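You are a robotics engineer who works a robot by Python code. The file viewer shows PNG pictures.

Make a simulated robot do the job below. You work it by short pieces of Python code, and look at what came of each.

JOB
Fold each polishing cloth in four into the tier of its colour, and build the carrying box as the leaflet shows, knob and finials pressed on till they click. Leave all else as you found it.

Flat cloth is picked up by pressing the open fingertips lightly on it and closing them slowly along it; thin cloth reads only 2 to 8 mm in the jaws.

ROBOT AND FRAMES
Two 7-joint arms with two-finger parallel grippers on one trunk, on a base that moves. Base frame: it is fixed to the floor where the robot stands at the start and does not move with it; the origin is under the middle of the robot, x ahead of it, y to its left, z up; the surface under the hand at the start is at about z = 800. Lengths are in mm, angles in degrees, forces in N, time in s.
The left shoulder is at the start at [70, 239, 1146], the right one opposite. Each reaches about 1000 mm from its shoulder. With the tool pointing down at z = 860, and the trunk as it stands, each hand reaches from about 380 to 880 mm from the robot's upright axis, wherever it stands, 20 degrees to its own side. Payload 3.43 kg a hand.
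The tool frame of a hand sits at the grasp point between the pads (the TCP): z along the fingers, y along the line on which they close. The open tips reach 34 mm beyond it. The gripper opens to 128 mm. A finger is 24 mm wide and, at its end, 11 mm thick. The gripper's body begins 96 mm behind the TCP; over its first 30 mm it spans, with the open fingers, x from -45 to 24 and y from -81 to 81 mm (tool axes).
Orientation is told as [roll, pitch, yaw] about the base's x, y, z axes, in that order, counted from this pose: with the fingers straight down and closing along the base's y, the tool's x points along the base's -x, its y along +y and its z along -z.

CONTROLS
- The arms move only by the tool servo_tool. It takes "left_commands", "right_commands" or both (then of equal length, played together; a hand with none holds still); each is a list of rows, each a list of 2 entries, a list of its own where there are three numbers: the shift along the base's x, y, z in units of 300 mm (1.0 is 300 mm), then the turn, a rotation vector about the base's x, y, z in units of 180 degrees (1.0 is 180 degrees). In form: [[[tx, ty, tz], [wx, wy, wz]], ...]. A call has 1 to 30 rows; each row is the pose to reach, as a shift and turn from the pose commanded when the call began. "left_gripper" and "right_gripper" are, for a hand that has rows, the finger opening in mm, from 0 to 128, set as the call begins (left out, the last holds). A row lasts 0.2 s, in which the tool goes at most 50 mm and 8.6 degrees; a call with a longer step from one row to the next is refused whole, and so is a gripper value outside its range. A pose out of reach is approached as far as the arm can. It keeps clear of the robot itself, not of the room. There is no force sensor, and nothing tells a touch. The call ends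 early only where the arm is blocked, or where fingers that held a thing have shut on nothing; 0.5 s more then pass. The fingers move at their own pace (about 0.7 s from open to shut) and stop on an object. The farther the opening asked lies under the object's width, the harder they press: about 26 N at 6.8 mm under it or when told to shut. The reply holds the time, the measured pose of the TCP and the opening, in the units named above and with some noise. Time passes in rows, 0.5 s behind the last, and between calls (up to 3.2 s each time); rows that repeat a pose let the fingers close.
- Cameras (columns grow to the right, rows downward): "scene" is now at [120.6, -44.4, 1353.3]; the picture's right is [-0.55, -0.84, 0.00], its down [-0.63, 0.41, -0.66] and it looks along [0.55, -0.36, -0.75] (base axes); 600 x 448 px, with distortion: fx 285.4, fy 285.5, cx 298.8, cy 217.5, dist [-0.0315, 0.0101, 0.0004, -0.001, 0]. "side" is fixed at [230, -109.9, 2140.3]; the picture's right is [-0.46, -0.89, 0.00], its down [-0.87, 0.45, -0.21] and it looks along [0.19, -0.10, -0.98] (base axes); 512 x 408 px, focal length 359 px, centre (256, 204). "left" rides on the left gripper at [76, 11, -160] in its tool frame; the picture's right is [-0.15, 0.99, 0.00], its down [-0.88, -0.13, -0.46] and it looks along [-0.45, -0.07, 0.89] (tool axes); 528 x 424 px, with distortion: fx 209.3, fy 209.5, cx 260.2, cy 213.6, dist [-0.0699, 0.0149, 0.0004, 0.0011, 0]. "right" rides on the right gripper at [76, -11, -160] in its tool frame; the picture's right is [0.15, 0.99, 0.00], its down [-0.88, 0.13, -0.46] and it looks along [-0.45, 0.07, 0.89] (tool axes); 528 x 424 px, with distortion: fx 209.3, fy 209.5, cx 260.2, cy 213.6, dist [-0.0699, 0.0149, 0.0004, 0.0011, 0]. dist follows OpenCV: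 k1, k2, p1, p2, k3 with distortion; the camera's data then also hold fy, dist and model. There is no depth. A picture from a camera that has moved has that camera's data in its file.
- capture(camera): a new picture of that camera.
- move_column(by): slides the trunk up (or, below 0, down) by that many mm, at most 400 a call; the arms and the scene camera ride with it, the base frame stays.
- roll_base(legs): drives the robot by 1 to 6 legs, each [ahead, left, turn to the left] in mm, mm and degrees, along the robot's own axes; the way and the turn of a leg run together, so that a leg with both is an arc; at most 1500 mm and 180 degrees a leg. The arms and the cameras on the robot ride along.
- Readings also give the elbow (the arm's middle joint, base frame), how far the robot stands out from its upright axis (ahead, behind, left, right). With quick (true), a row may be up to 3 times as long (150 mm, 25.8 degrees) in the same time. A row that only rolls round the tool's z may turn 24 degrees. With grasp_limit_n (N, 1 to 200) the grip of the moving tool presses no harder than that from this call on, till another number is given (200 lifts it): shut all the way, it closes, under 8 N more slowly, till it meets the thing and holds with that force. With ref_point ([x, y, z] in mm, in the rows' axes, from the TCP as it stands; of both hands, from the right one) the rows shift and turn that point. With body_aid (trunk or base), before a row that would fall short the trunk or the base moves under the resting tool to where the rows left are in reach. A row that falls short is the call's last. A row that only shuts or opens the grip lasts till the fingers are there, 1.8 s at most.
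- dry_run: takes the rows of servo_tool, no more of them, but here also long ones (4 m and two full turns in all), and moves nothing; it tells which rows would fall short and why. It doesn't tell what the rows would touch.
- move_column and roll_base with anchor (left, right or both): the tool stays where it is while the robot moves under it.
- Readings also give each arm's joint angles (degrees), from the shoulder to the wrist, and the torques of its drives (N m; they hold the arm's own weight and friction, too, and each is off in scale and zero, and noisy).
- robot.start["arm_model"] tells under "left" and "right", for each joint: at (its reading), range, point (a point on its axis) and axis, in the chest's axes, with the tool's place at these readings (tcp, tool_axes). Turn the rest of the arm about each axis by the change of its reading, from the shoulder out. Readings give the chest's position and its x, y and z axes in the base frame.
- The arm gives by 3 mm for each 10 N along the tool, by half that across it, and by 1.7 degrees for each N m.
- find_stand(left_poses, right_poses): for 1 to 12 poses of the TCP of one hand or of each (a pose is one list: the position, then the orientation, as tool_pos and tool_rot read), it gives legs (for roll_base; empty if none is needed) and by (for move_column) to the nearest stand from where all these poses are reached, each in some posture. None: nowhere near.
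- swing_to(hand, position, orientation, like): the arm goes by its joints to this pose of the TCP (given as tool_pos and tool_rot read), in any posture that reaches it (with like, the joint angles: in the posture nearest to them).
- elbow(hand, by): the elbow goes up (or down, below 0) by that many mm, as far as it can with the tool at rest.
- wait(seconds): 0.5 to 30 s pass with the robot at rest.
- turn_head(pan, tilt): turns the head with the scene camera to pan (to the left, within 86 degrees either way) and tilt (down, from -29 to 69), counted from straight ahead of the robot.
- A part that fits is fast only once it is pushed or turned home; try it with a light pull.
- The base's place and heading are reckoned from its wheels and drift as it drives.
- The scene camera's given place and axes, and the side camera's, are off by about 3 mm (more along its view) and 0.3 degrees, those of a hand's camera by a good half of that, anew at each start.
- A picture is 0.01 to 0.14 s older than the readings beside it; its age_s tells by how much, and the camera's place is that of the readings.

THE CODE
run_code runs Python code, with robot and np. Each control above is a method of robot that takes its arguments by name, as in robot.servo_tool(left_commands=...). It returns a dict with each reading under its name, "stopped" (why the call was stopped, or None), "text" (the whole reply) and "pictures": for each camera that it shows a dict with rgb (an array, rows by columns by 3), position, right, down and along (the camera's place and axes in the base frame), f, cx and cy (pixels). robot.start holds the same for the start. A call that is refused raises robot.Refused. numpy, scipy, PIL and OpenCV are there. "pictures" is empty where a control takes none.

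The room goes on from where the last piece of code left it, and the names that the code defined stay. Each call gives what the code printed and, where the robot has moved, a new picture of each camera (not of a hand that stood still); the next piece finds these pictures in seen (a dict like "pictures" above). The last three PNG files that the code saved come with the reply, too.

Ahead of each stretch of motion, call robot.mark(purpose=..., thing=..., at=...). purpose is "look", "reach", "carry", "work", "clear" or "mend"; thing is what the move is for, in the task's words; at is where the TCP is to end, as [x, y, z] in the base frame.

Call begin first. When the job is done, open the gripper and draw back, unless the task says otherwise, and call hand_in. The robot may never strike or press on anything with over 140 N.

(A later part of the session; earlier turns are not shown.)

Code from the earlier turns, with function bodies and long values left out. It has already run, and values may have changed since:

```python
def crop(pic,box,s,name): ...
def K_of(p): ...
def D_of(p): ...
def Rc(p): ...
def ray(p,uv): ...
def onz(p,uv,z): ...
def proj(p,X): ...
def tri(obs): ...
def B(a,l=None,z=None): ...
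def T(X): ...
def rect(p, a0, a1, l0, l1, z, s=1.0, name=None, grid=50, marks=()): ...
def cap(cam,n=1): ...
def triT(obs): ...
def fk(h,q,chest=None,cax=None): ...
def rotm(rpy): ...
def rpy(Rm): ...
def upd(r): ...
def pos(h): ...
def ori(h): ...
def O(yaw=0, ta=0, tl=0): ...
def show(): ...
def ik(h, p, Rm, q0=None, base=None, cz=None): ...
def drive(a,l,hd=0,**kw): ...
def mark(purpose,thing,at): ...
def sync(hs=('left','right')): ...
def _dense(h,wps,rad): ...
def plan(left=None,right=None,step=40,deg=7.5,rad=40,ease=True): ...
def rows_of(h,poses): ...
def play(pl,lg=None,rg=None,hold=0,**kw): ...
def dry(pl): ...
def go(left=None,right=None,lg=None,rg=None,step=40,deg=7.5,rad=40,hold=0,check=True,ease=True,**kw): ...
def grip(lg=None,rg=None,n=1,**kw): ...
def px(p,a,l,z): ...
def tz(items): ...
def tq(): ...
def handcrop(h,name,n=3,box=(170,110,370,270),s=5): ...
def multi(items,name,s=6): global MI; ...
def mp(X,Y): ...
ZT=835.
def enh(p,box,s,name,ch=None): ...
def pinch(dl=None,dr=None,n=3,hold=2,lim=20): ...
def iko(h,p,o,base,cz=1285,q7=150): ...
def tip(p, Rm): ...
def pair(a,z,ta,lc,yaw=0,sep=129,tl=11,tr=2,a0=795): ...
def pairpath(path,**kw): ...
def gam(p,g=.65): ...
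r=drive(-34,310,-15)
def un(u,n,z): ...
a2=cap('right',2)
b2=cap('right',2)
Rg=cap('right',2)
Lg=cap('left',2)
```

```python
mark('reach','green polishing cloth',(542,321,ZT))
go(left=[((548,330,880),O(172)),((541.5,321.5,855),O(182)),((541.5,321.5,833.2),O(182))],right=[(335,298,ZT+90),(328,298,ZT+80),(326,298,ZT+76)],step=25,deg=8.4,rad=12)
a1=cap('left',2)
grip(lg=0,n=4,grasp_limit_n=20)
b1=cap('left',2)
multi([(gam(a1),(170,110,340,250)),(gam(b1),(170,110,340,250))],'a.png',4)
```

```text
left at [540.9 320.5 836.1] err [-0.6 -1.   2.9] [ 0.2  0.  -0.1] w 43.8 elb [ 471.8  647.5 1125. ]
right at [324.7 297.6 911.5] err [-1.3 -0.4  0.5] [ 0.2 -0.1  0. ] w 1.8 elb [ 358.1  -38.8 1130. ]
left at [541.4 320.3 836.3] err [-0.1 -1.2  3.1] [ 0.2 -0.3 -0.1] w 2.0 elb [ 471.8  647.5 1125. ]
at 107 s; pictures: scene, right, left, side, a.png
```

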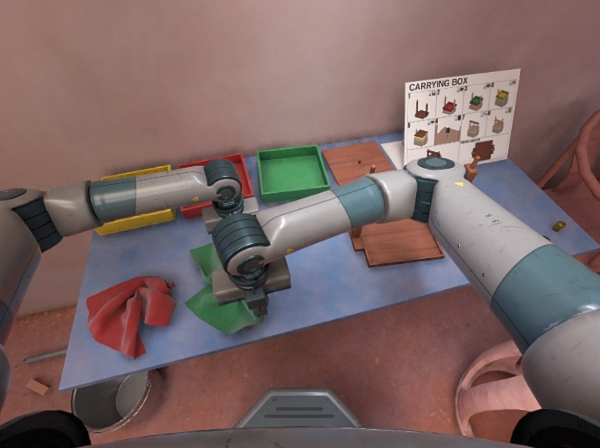

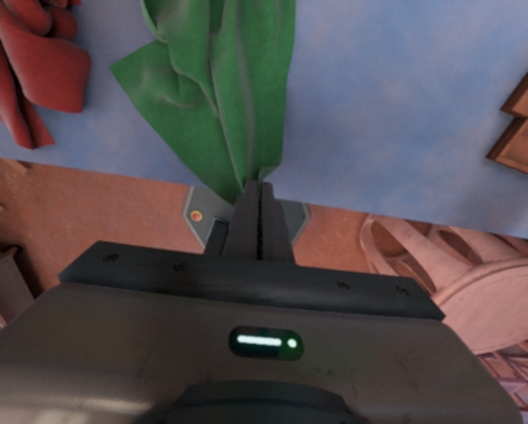

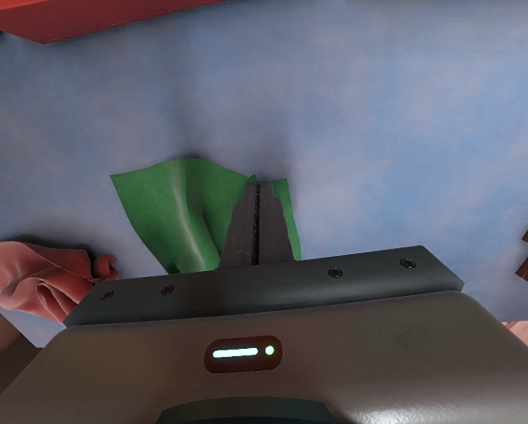

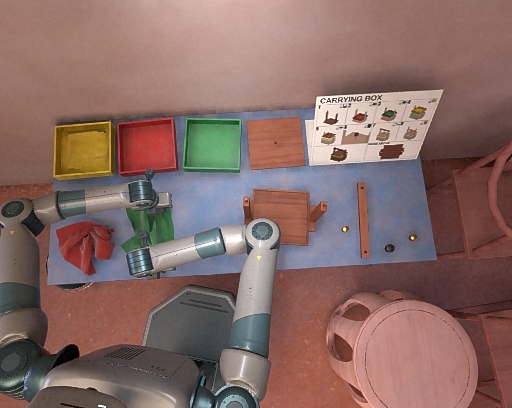

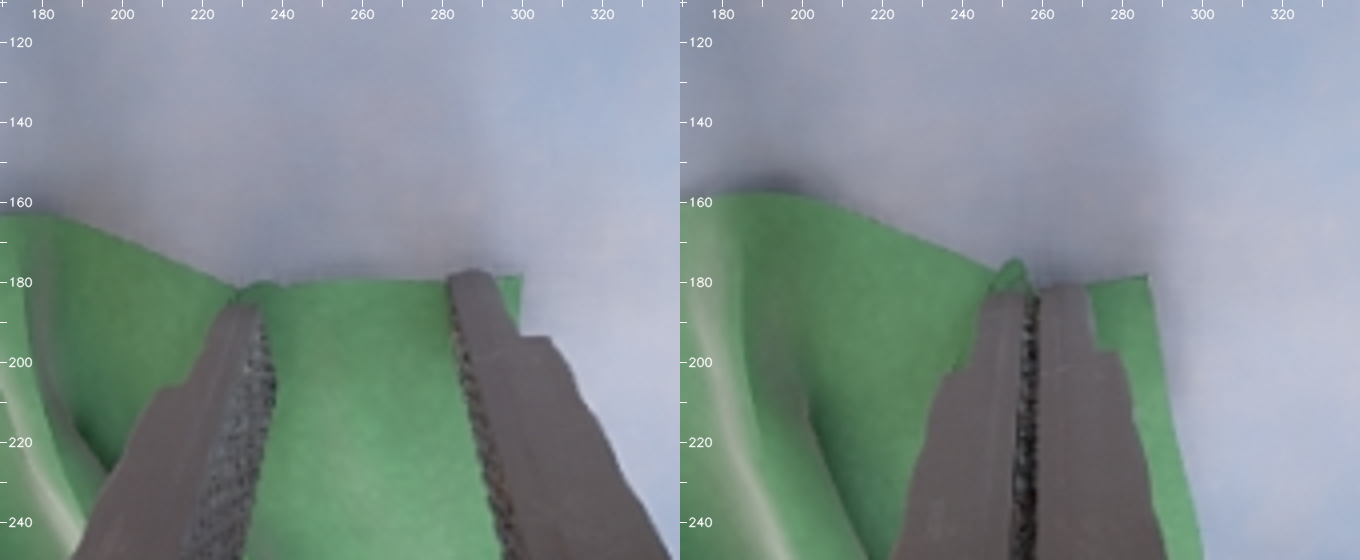

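```python
mark('work','green polishing cloth',(490,190,ZT+300))
go(left=[((560,310,ZT+100),O(181)),((600,260,ZT+270),O(180)),((612,200,ZT+275),O(180))],right=[(335,295,ZT+150),(355,260,ZT+305),(360,200,ZT+312)],step=30,grasp_limit_n=200)
Lg=cap('left');Rg=cap('right');Cg=cap('scene')
multi([(gam(Cg),(230,120,350,320)),(gam(Rg),(200,0,320,200))],'a.png',5)
```

```text
left at [ 611.7  199.5 1110.5] err [-0.3 -0.5  0.5] [-0.2  0.2  0.1] w 2.0 elb [ 524.1  524.1 1295. ]
right at [ 360.5  199.3 1147.9] err [ 0.5 -0.7  0.9] [0.  0.2 0. ] w 1.8 elb [ 348.5 -135.9 1346. ]
at 111 s; pictures: scene, right, left, side, a.png
```

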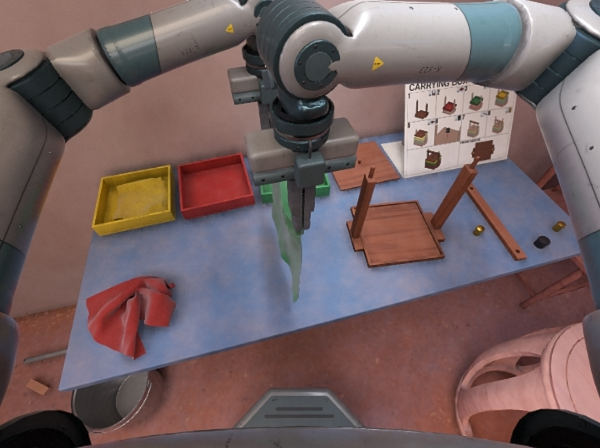

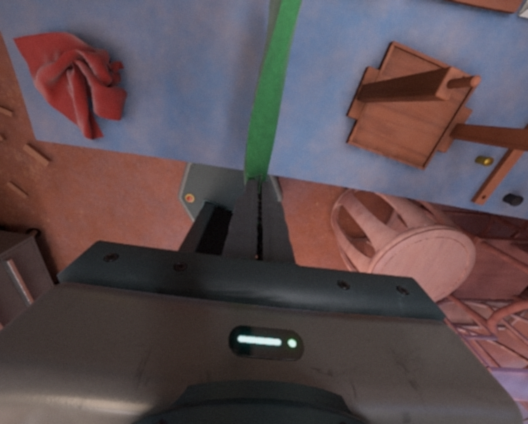

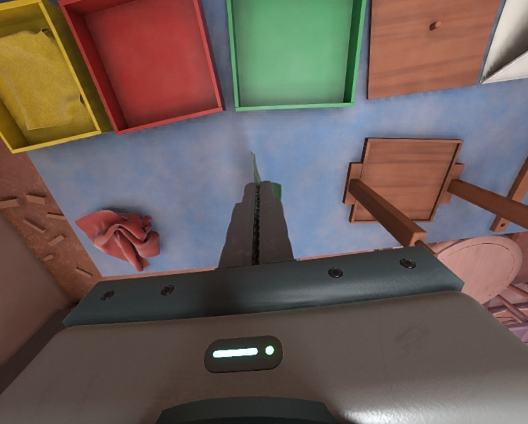

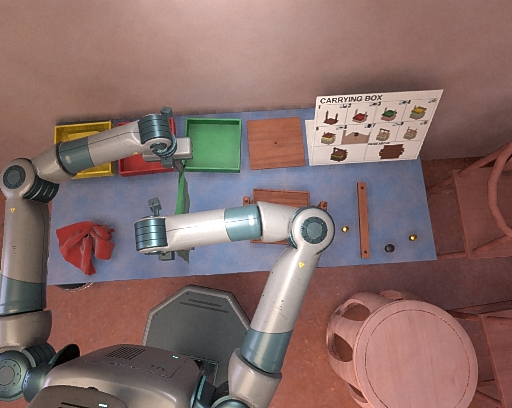

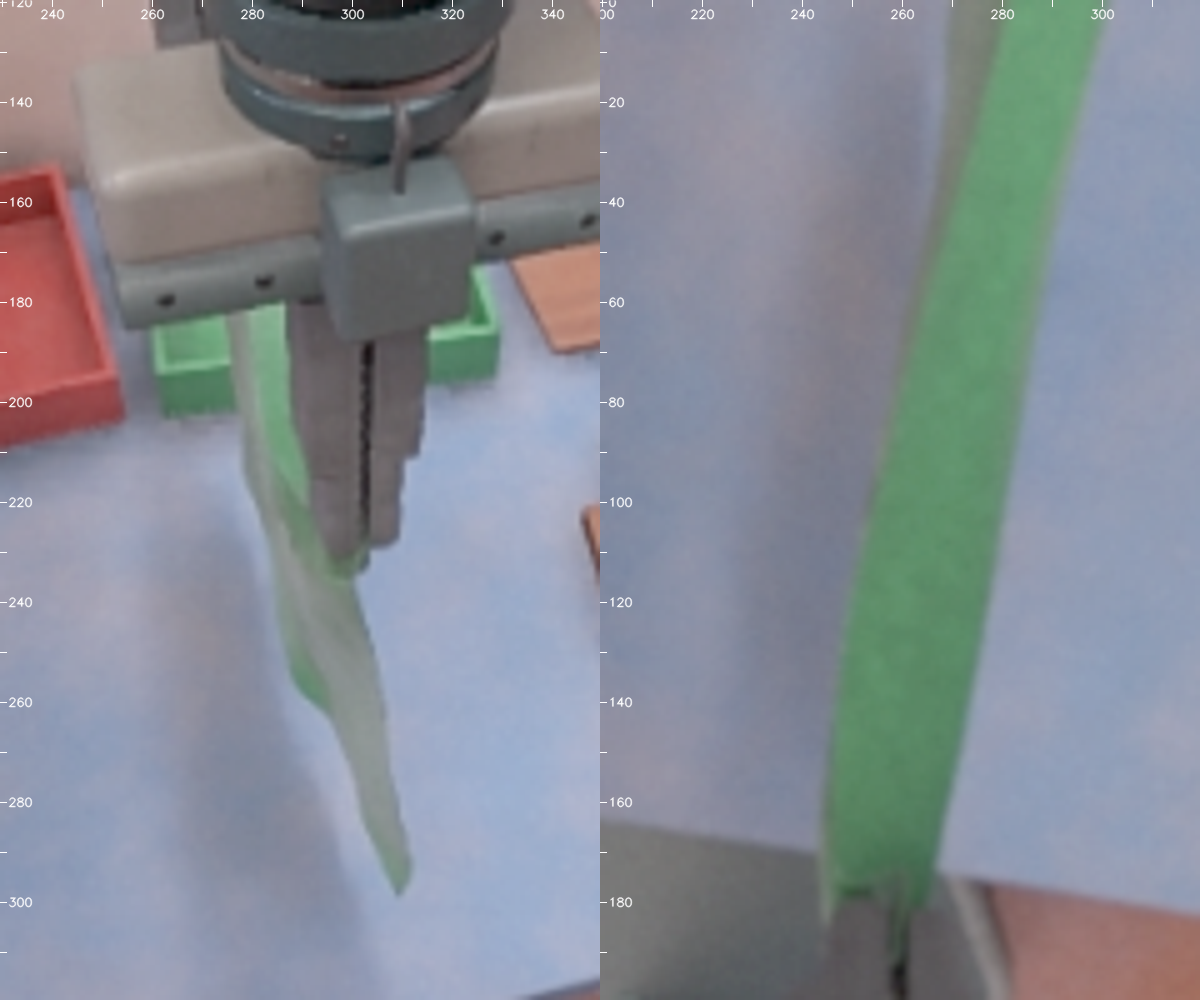

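```python
for i in range(2): Cg=cap('scene')
Lg=cap('left');Sg=cap('side');Cg=cap('scene');Rg=cap('right')
multi([(gam(Cg),(255,170,325,320)),(gam(Lg),(225,120,300,210)),(gam(Sg),(160,150,215,275))],'a.png',6)
```

```text
at 113 s; pictures: a.png
```

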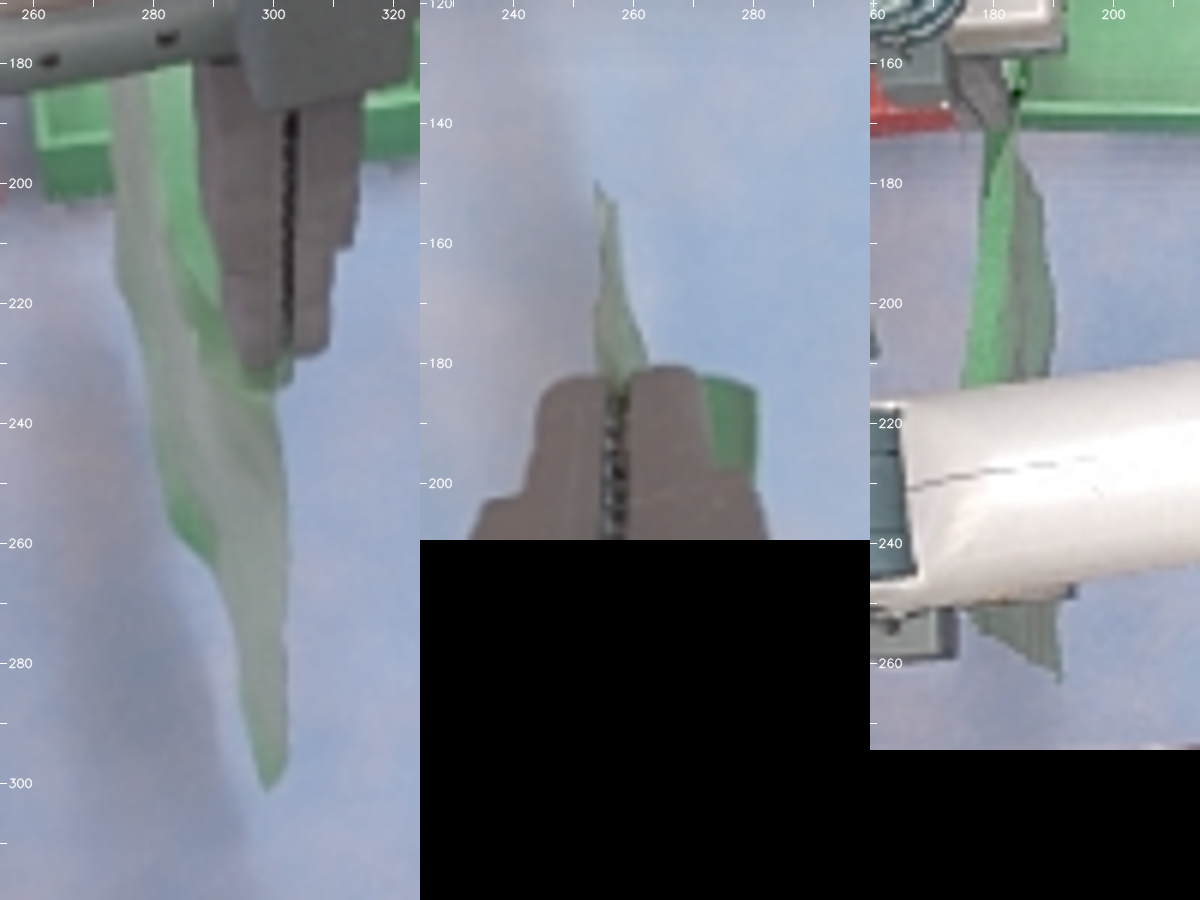

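```python
print('near',triT([mp(268,793),mp(1061,684)]))
p,uv=mp(597,180)
for z in(820,840,860):print('far',T(onz(p,uv,z)),'scene px',proj(Cg,onz(p,uv,z)),'side px',proj(Sg,onz(p,uv,z)))
```

```text
near (array([330.1, 212.2, 860. ]), [4.2, 4.2])
far [610.9 212.8 820. ] scene px [273.  217.3] side px [192. 190.]
far [614.4 211.7 840. ] scene px [272.7 212.1] side px [191.4 187.7]
far [617.9 210.6 860. ] scene px [272.3 206.7] side px [190.7 185.4]
at 113 s; pictures: none, as the robot has not moved
```

```python
mark('work','green polishing cloth',(490,440,ZT+85))
path=[(222,243),(320,198),(440,78)]
go(left=[(620,l,ZT+h) for l,h in path],right=[(363,l,ZT+h+28) for l,h in path],step=24,rad=30)
Lg=cap('left',2);Rg=cap('right',2);Cg=cap('scene',2)
for p,n in((Lg,'a'),(Rg,'b'),(Cg,'c')):rect(gam(p),300,680,200,520,801,3.,n+'.png',grid=20)
```

```text
left at [618.8 439.4 912.9] err [-1.2 -0.6 -0.1] [-0.   0.4  0.1] w 2.0 elb [ 456.8  733.7 1196. ]
right at [363.3 438.7 941.4] err [ 0.3 -1.3  0.4] [0.  0.2 0. ] w 1.8 elb [ 390.9  102.5 1212. ]
at 117 s; pictures: scene, right, left, side, a.png, b.png, c.png
```

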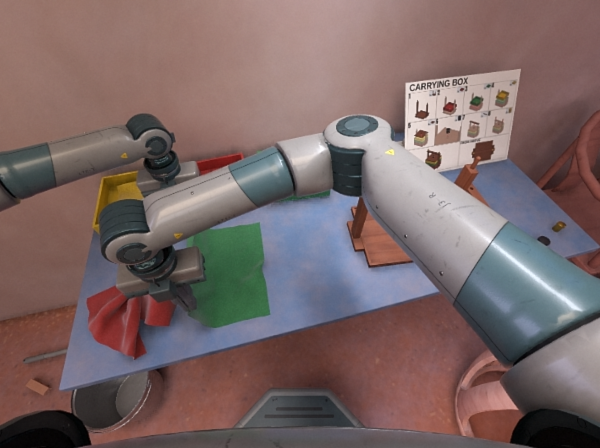

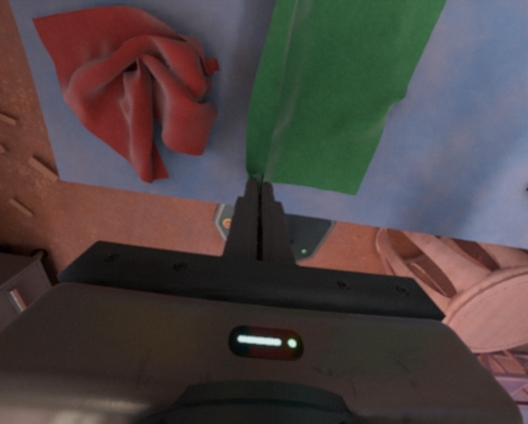

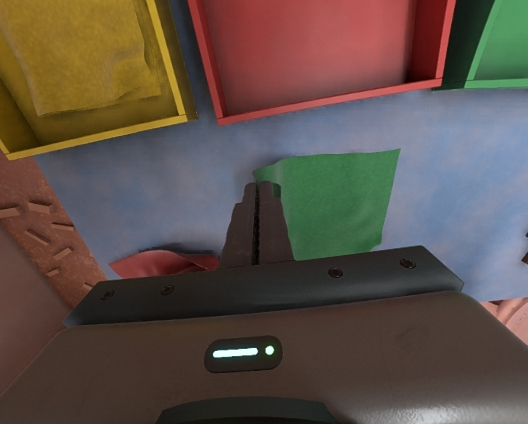

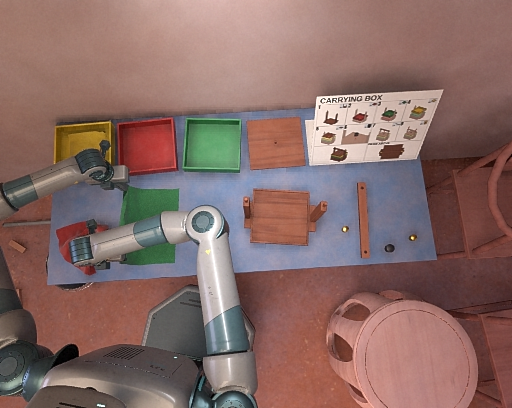

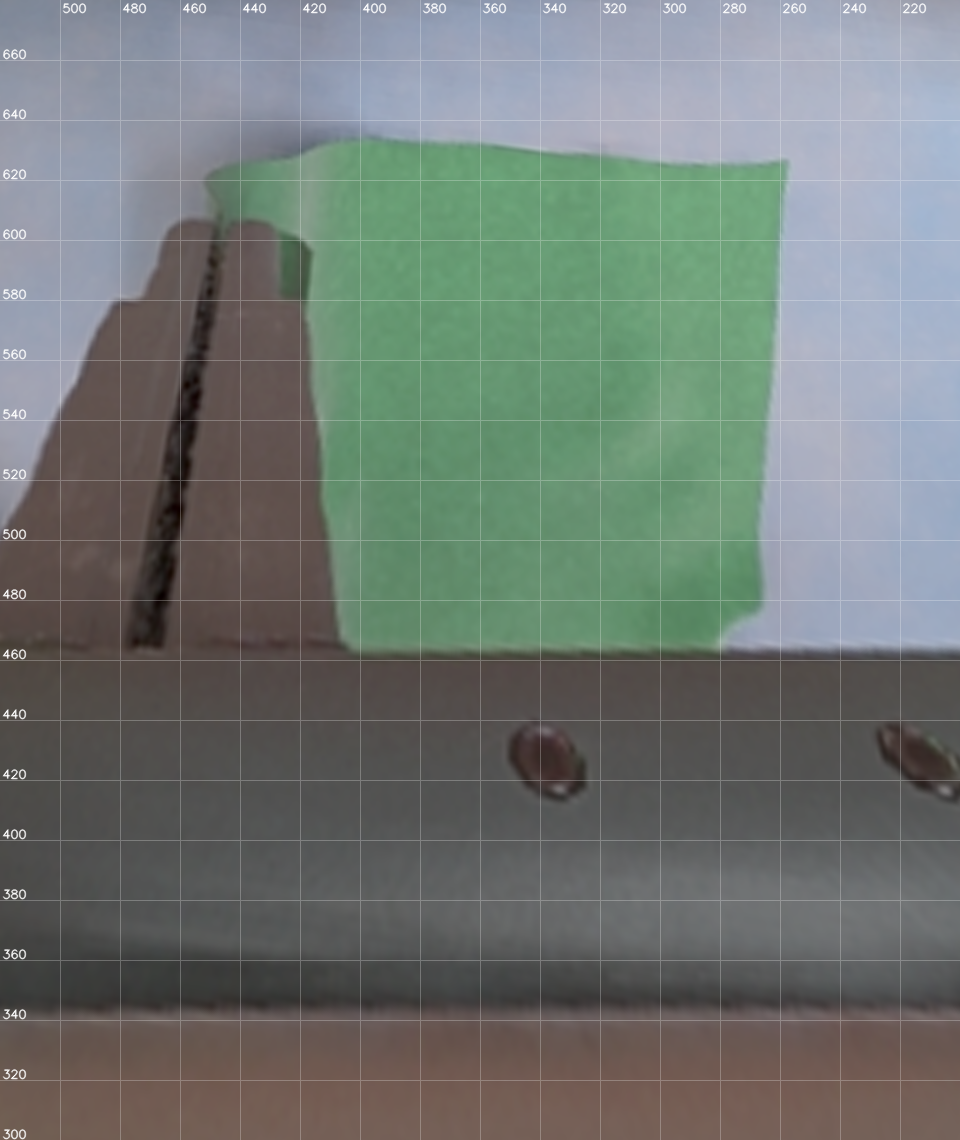

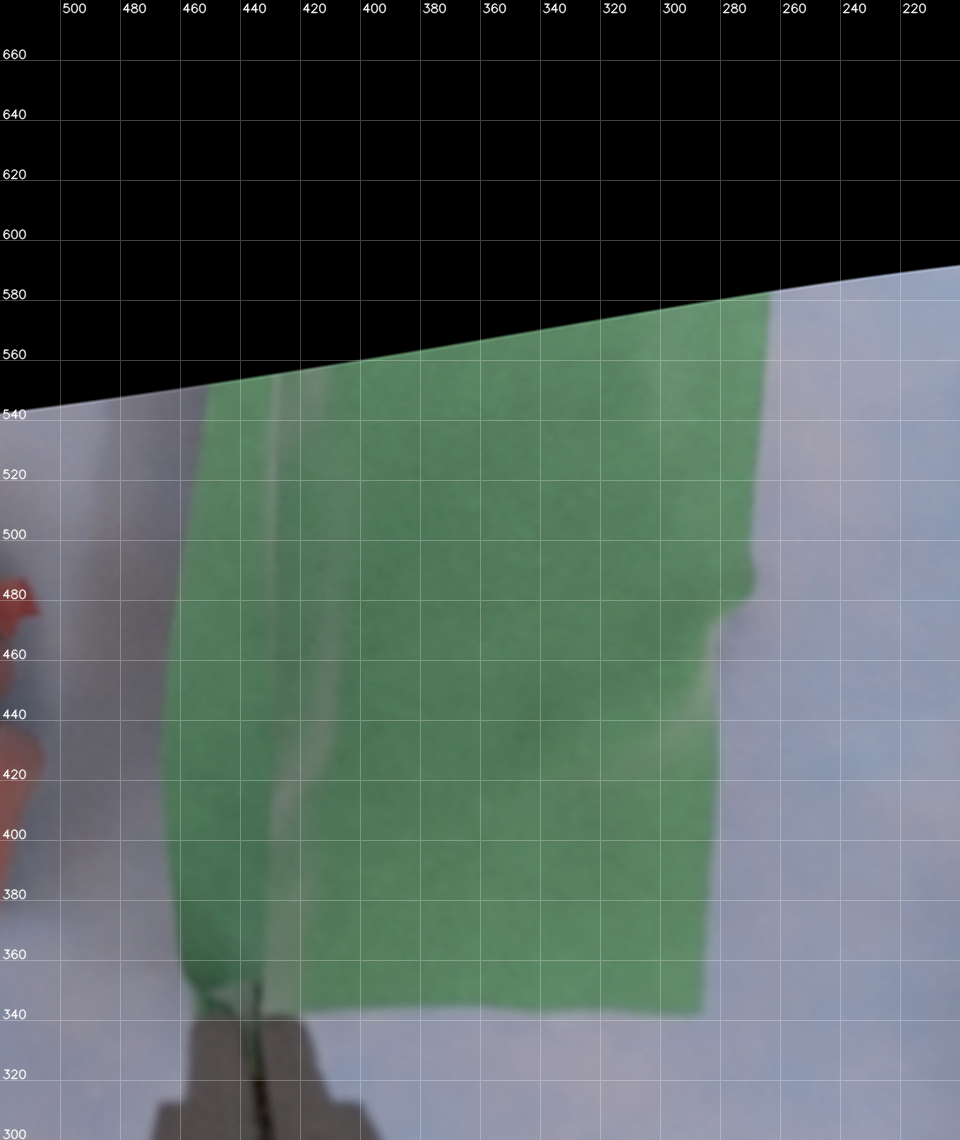

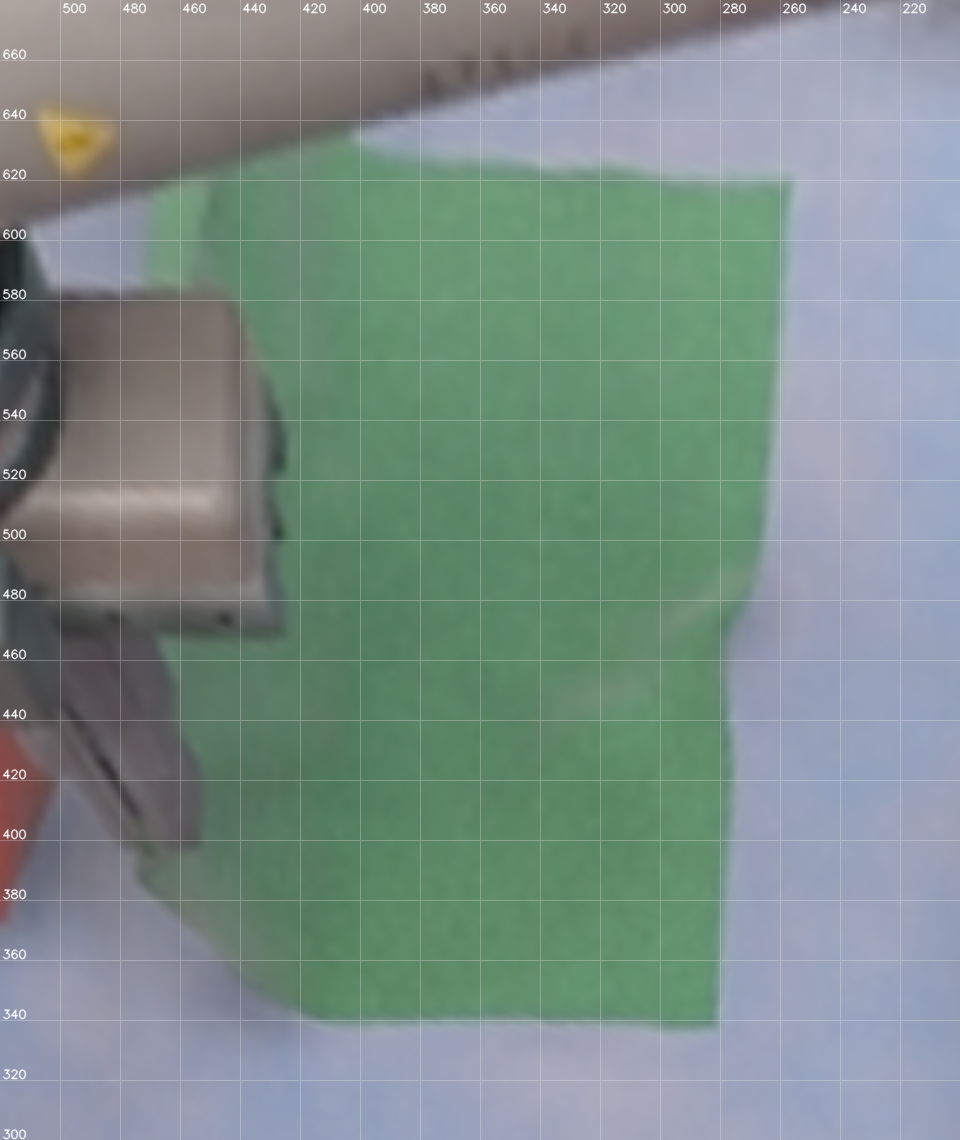

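```python
go(left=[(624,478,ZT+72),(622,420,ZT+68),(620,385,ZT+50)],right=[(360,447,ZT+104),(360,400,ZT+95),((360,358,ZT+70),O(170))],step=22,rad=12)
Lg=cap('left',2);Rg=cap('right',2);Cg=cap('scene',2)
for p,n in((Lg,'a'),(Rg,'b'),(Cg,'c')):rect(gam(p),300,680,200,520,801,3.,n+'.png',grid=20)
```

```text
left at [618.2 385.5 884.2] err [-1.8  0.5 -0.8] [-0.1  0.5  0.1] w 2.0 elb [ 474.7  688.  1178. ]
right at [360.5 357.8 905.4] err [ 0.5 -0.2  0.4] [ 0.1 -0.3  0.3] w 1.8 elb [ 386.6   23.  1189. ]
at 119 s; pictures: scene, right, left, side, a.png, b.png, c.png
```

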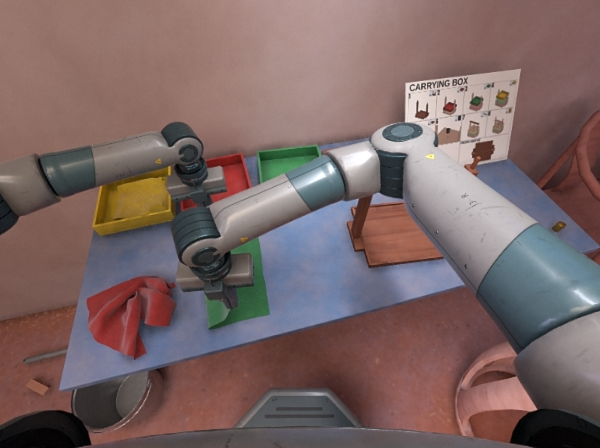

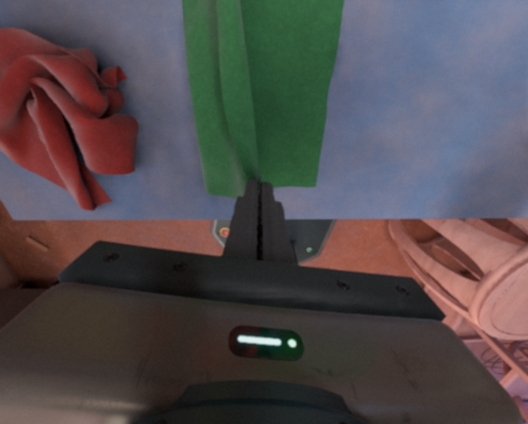

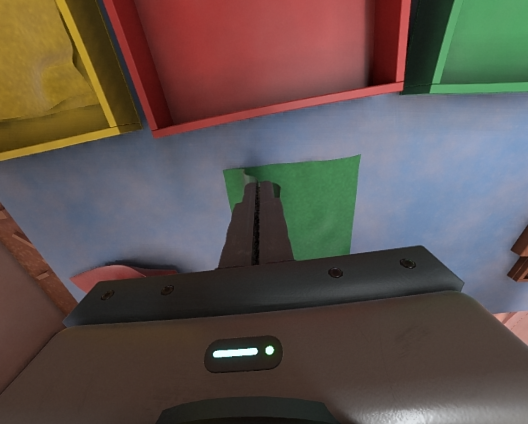

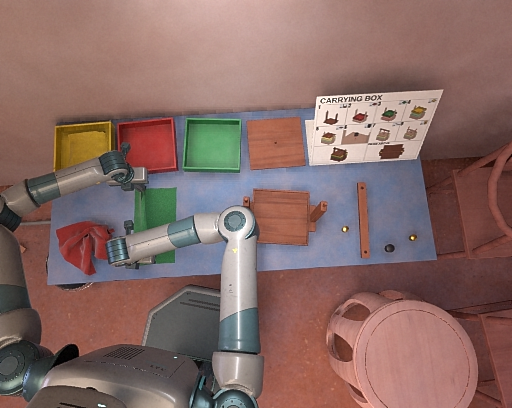

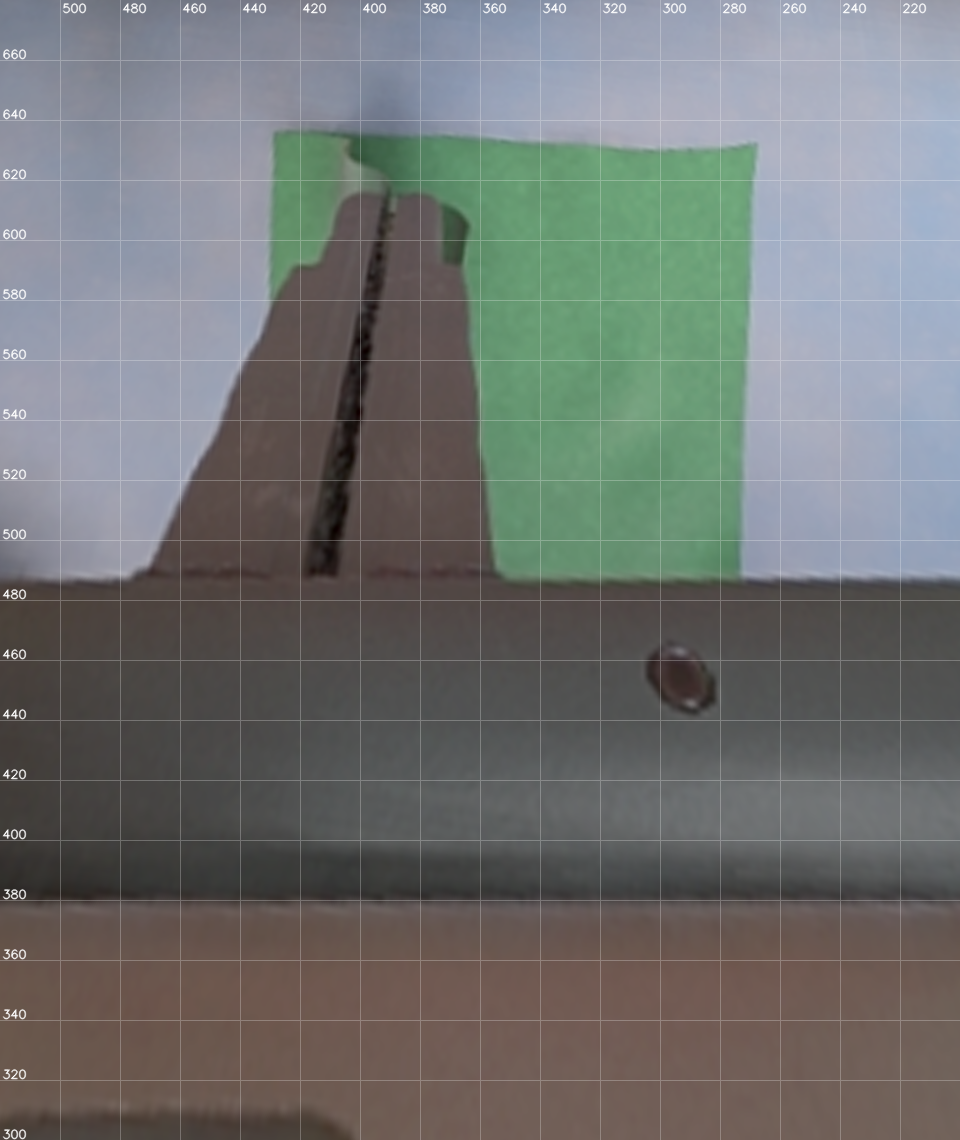

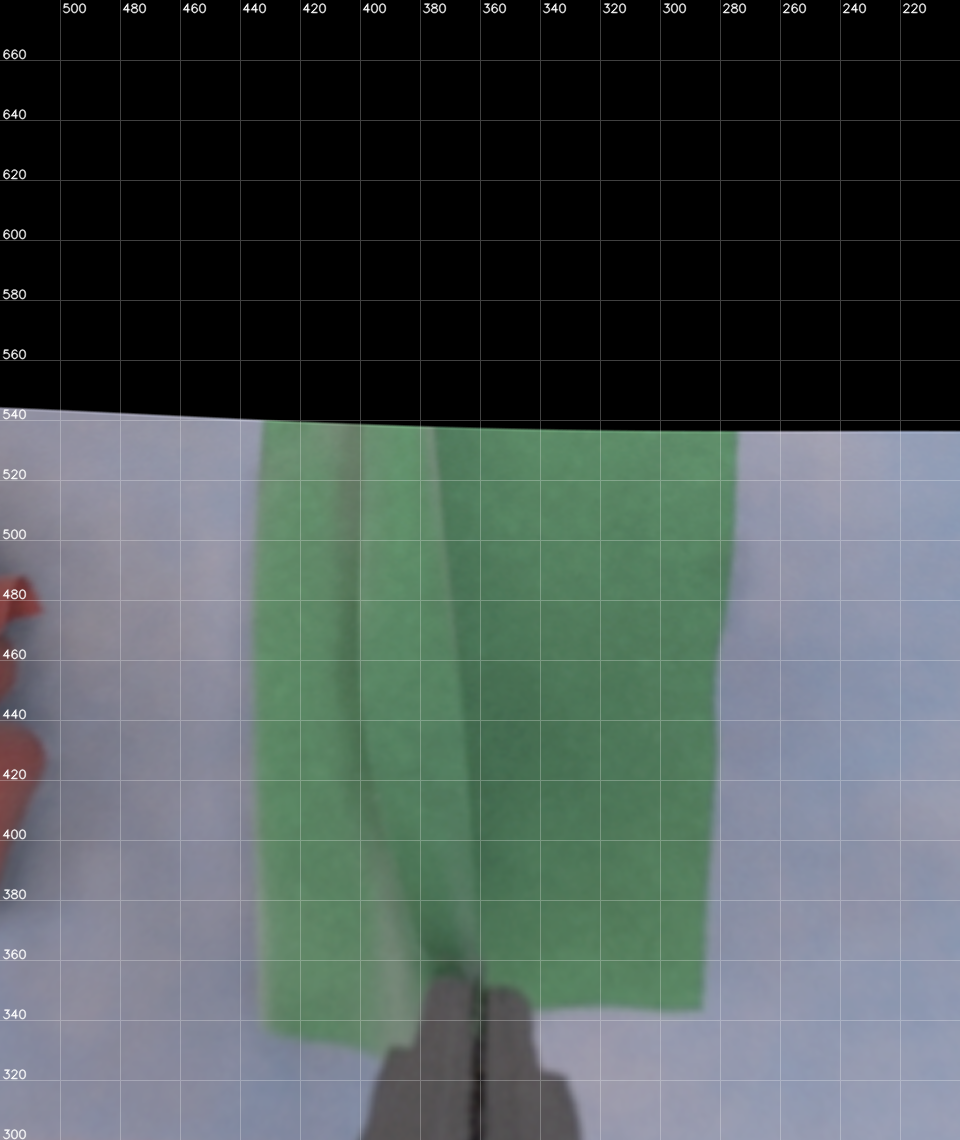

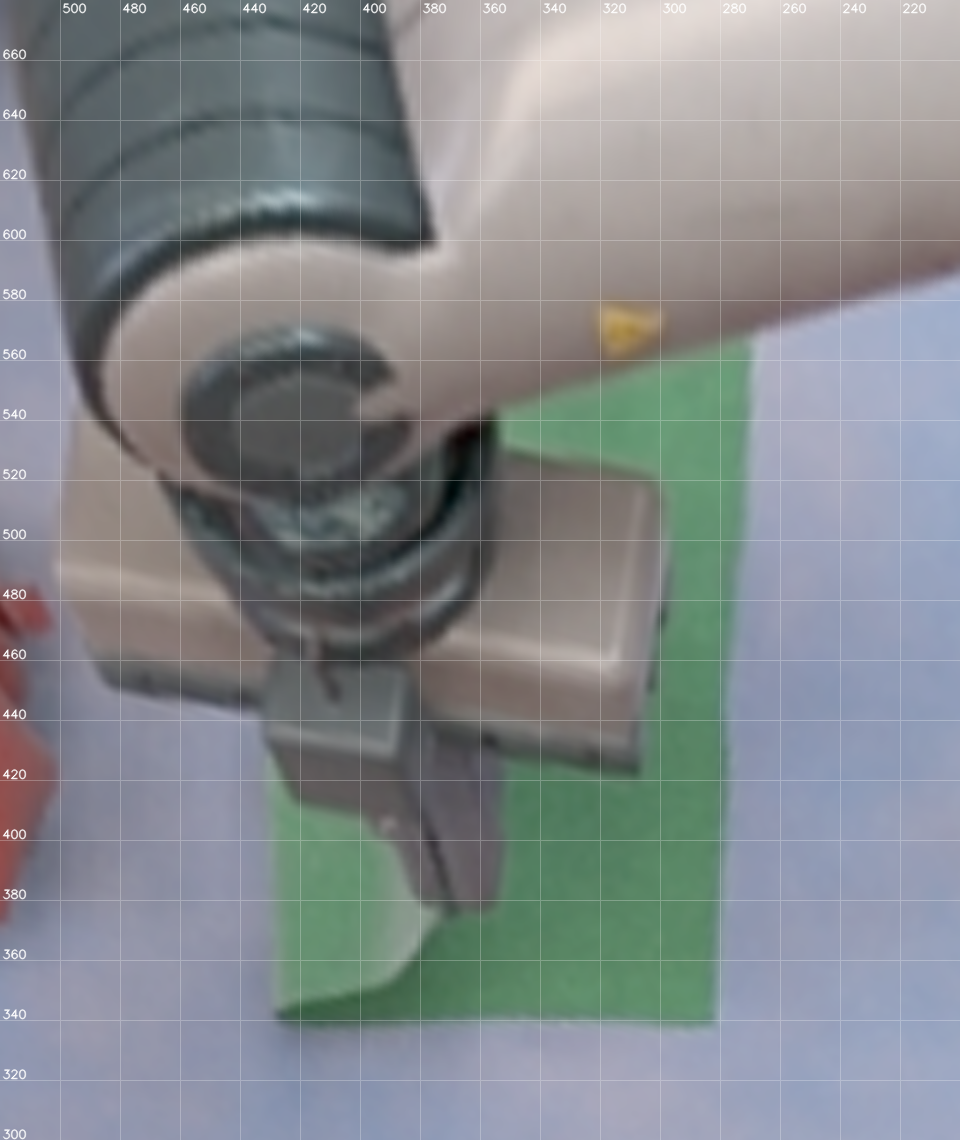

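```python
mark('work','green polishing cloth',(490,320,ZT+2))
go(left=[((619,352,ZT+22),O(178)),((618,337,ZT+3),O(177))],right=[((360,322,ZT+35),O(155)),((361,309,ZT+6),O(142))],step=18,rad=15)
Lg=cap('left',2);Rg=cap('right',2);Cg=cap('scene',2)
for p,n in((Lg,'a'),(Rg,'b'),(Cg,'c')):rect(gam(p),300,680,200,520,802,3.,n+'.png',grid=20)
```

```text
left at [616.7 337.  837.5] err [-1.3  0.  -0.5] [-0.2  0.2  0. ] w 2.0 elb [ 483.2  641.5 1148. ]
right at [360.7 310.2 844. ] err [-0.3  1.2  3. ] [ 0.3 -0.1  0.3] w 1.8 elb [ 365.   -24.8 1138. ]
at 123 s; pictures: scene, right, left, side, a.png, b.png, c.png
```

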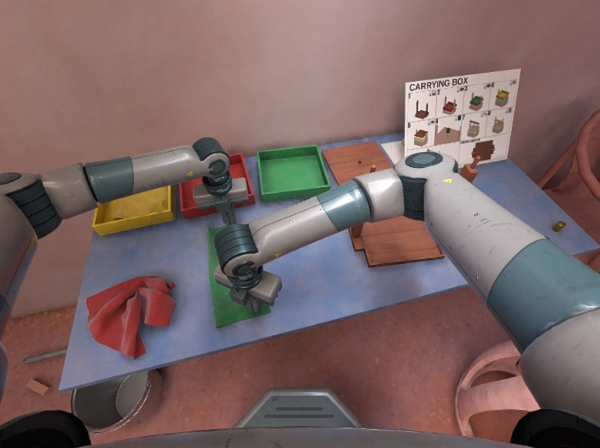

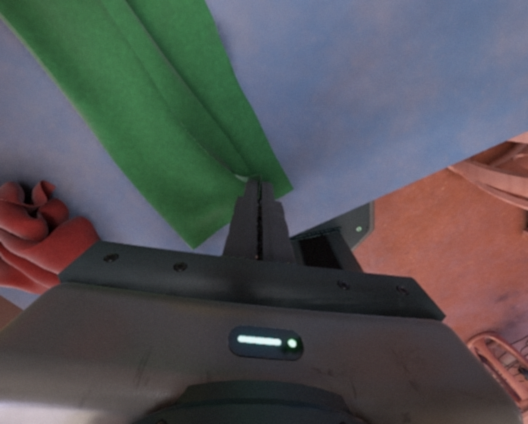

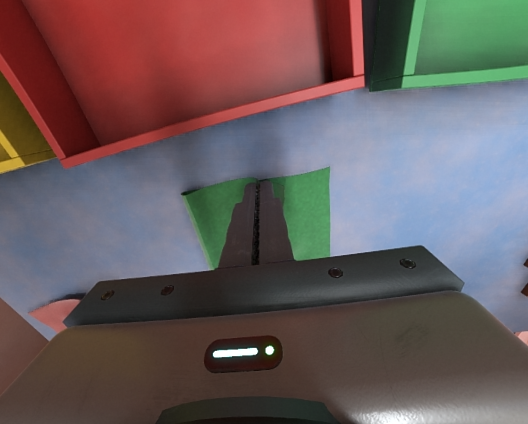

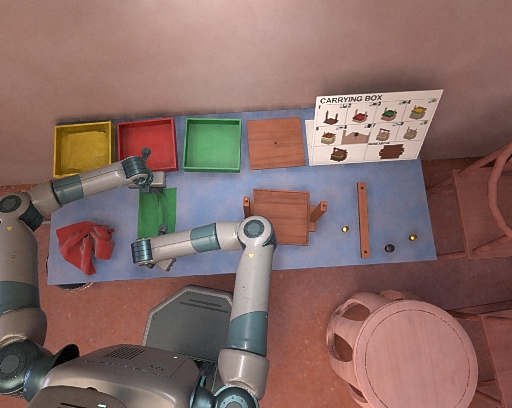

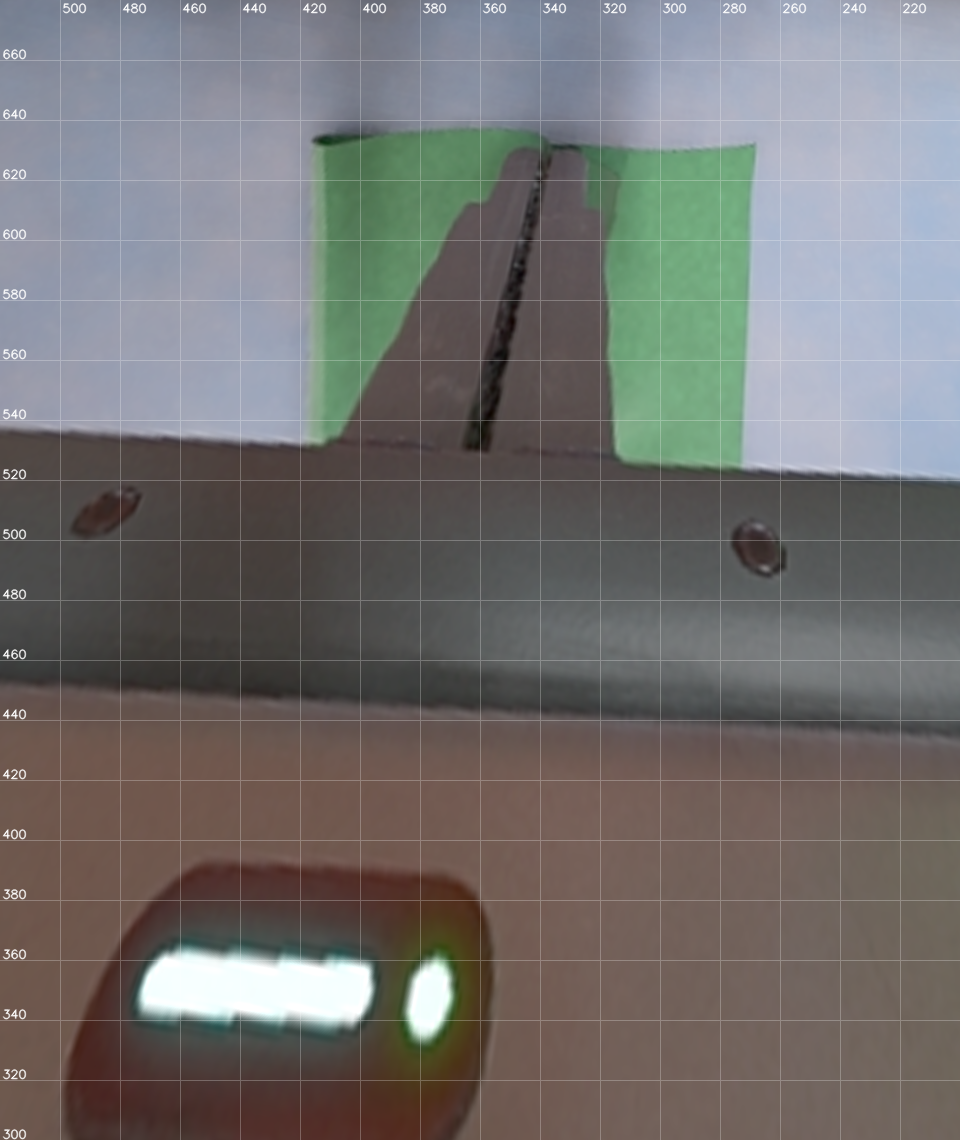

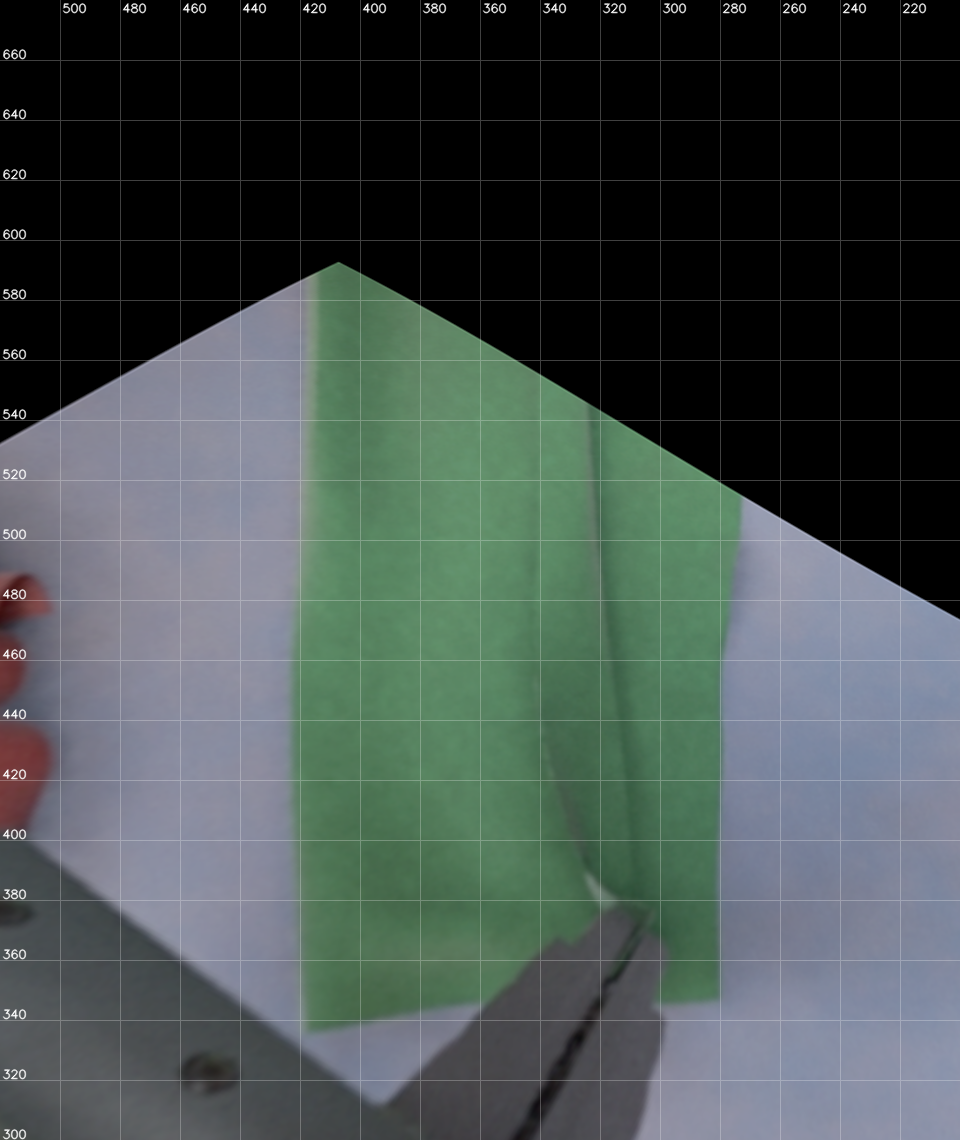

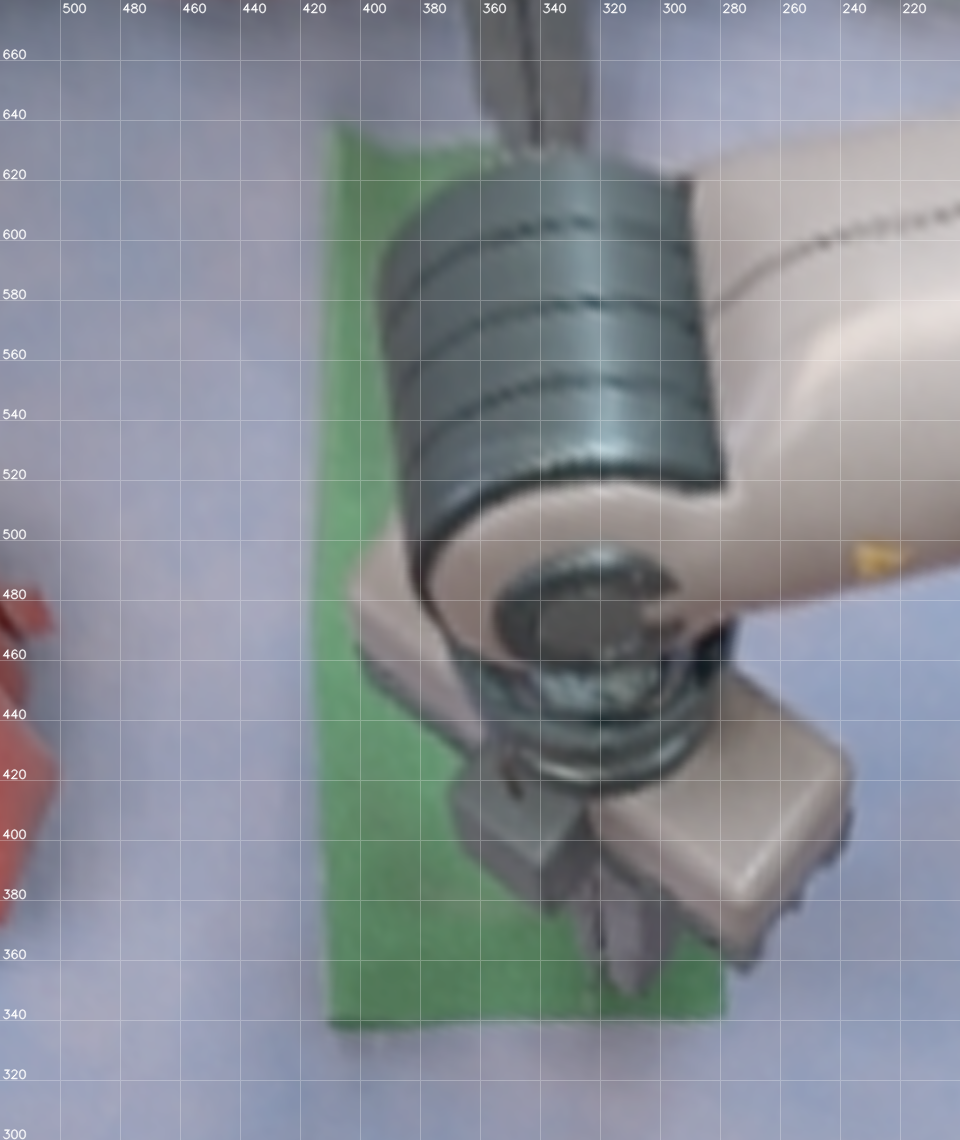

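```python
r=upd(robot.capture(camera='right'));show();tq()
Rg=cap('right',6);Sg=cap('side',6)
enh(gam(Rg),(90,0,320,260),4,'a.png');multi([(gam(Sg),(125,175,200,275))],'b.png',10)
```

```text
left pos [616.7 337.  837.5] rpy [  0.2  -0.2 177. ] w 2.0 elb [ 483.2  641.5 1148. ] q [  68.1   34.8  -88.4   90.5 -108.2   79.3   69.3]
right pos [360.7 310.2 844. ] rpy [ -0.3  -0.1 142.3] w 1.8 elb [ 365.   -24.8 1138. ] q [  71.     1.2 -104.8  109.  -113.4   82.3  134.5]
base [-33.3 306. ] -15.099999999999998 chest [ -30.2  307.8 1285.1] t 120.6 stopped None
tq L [29.19, 2.49, 9.9, 1.5, -0.62, -0.18, -0.19] R [15.73, -1.92, 7.06, 3.64, 0.79, 0.18, 0.07]
at 130 s; pictures: a.png, b.png
```

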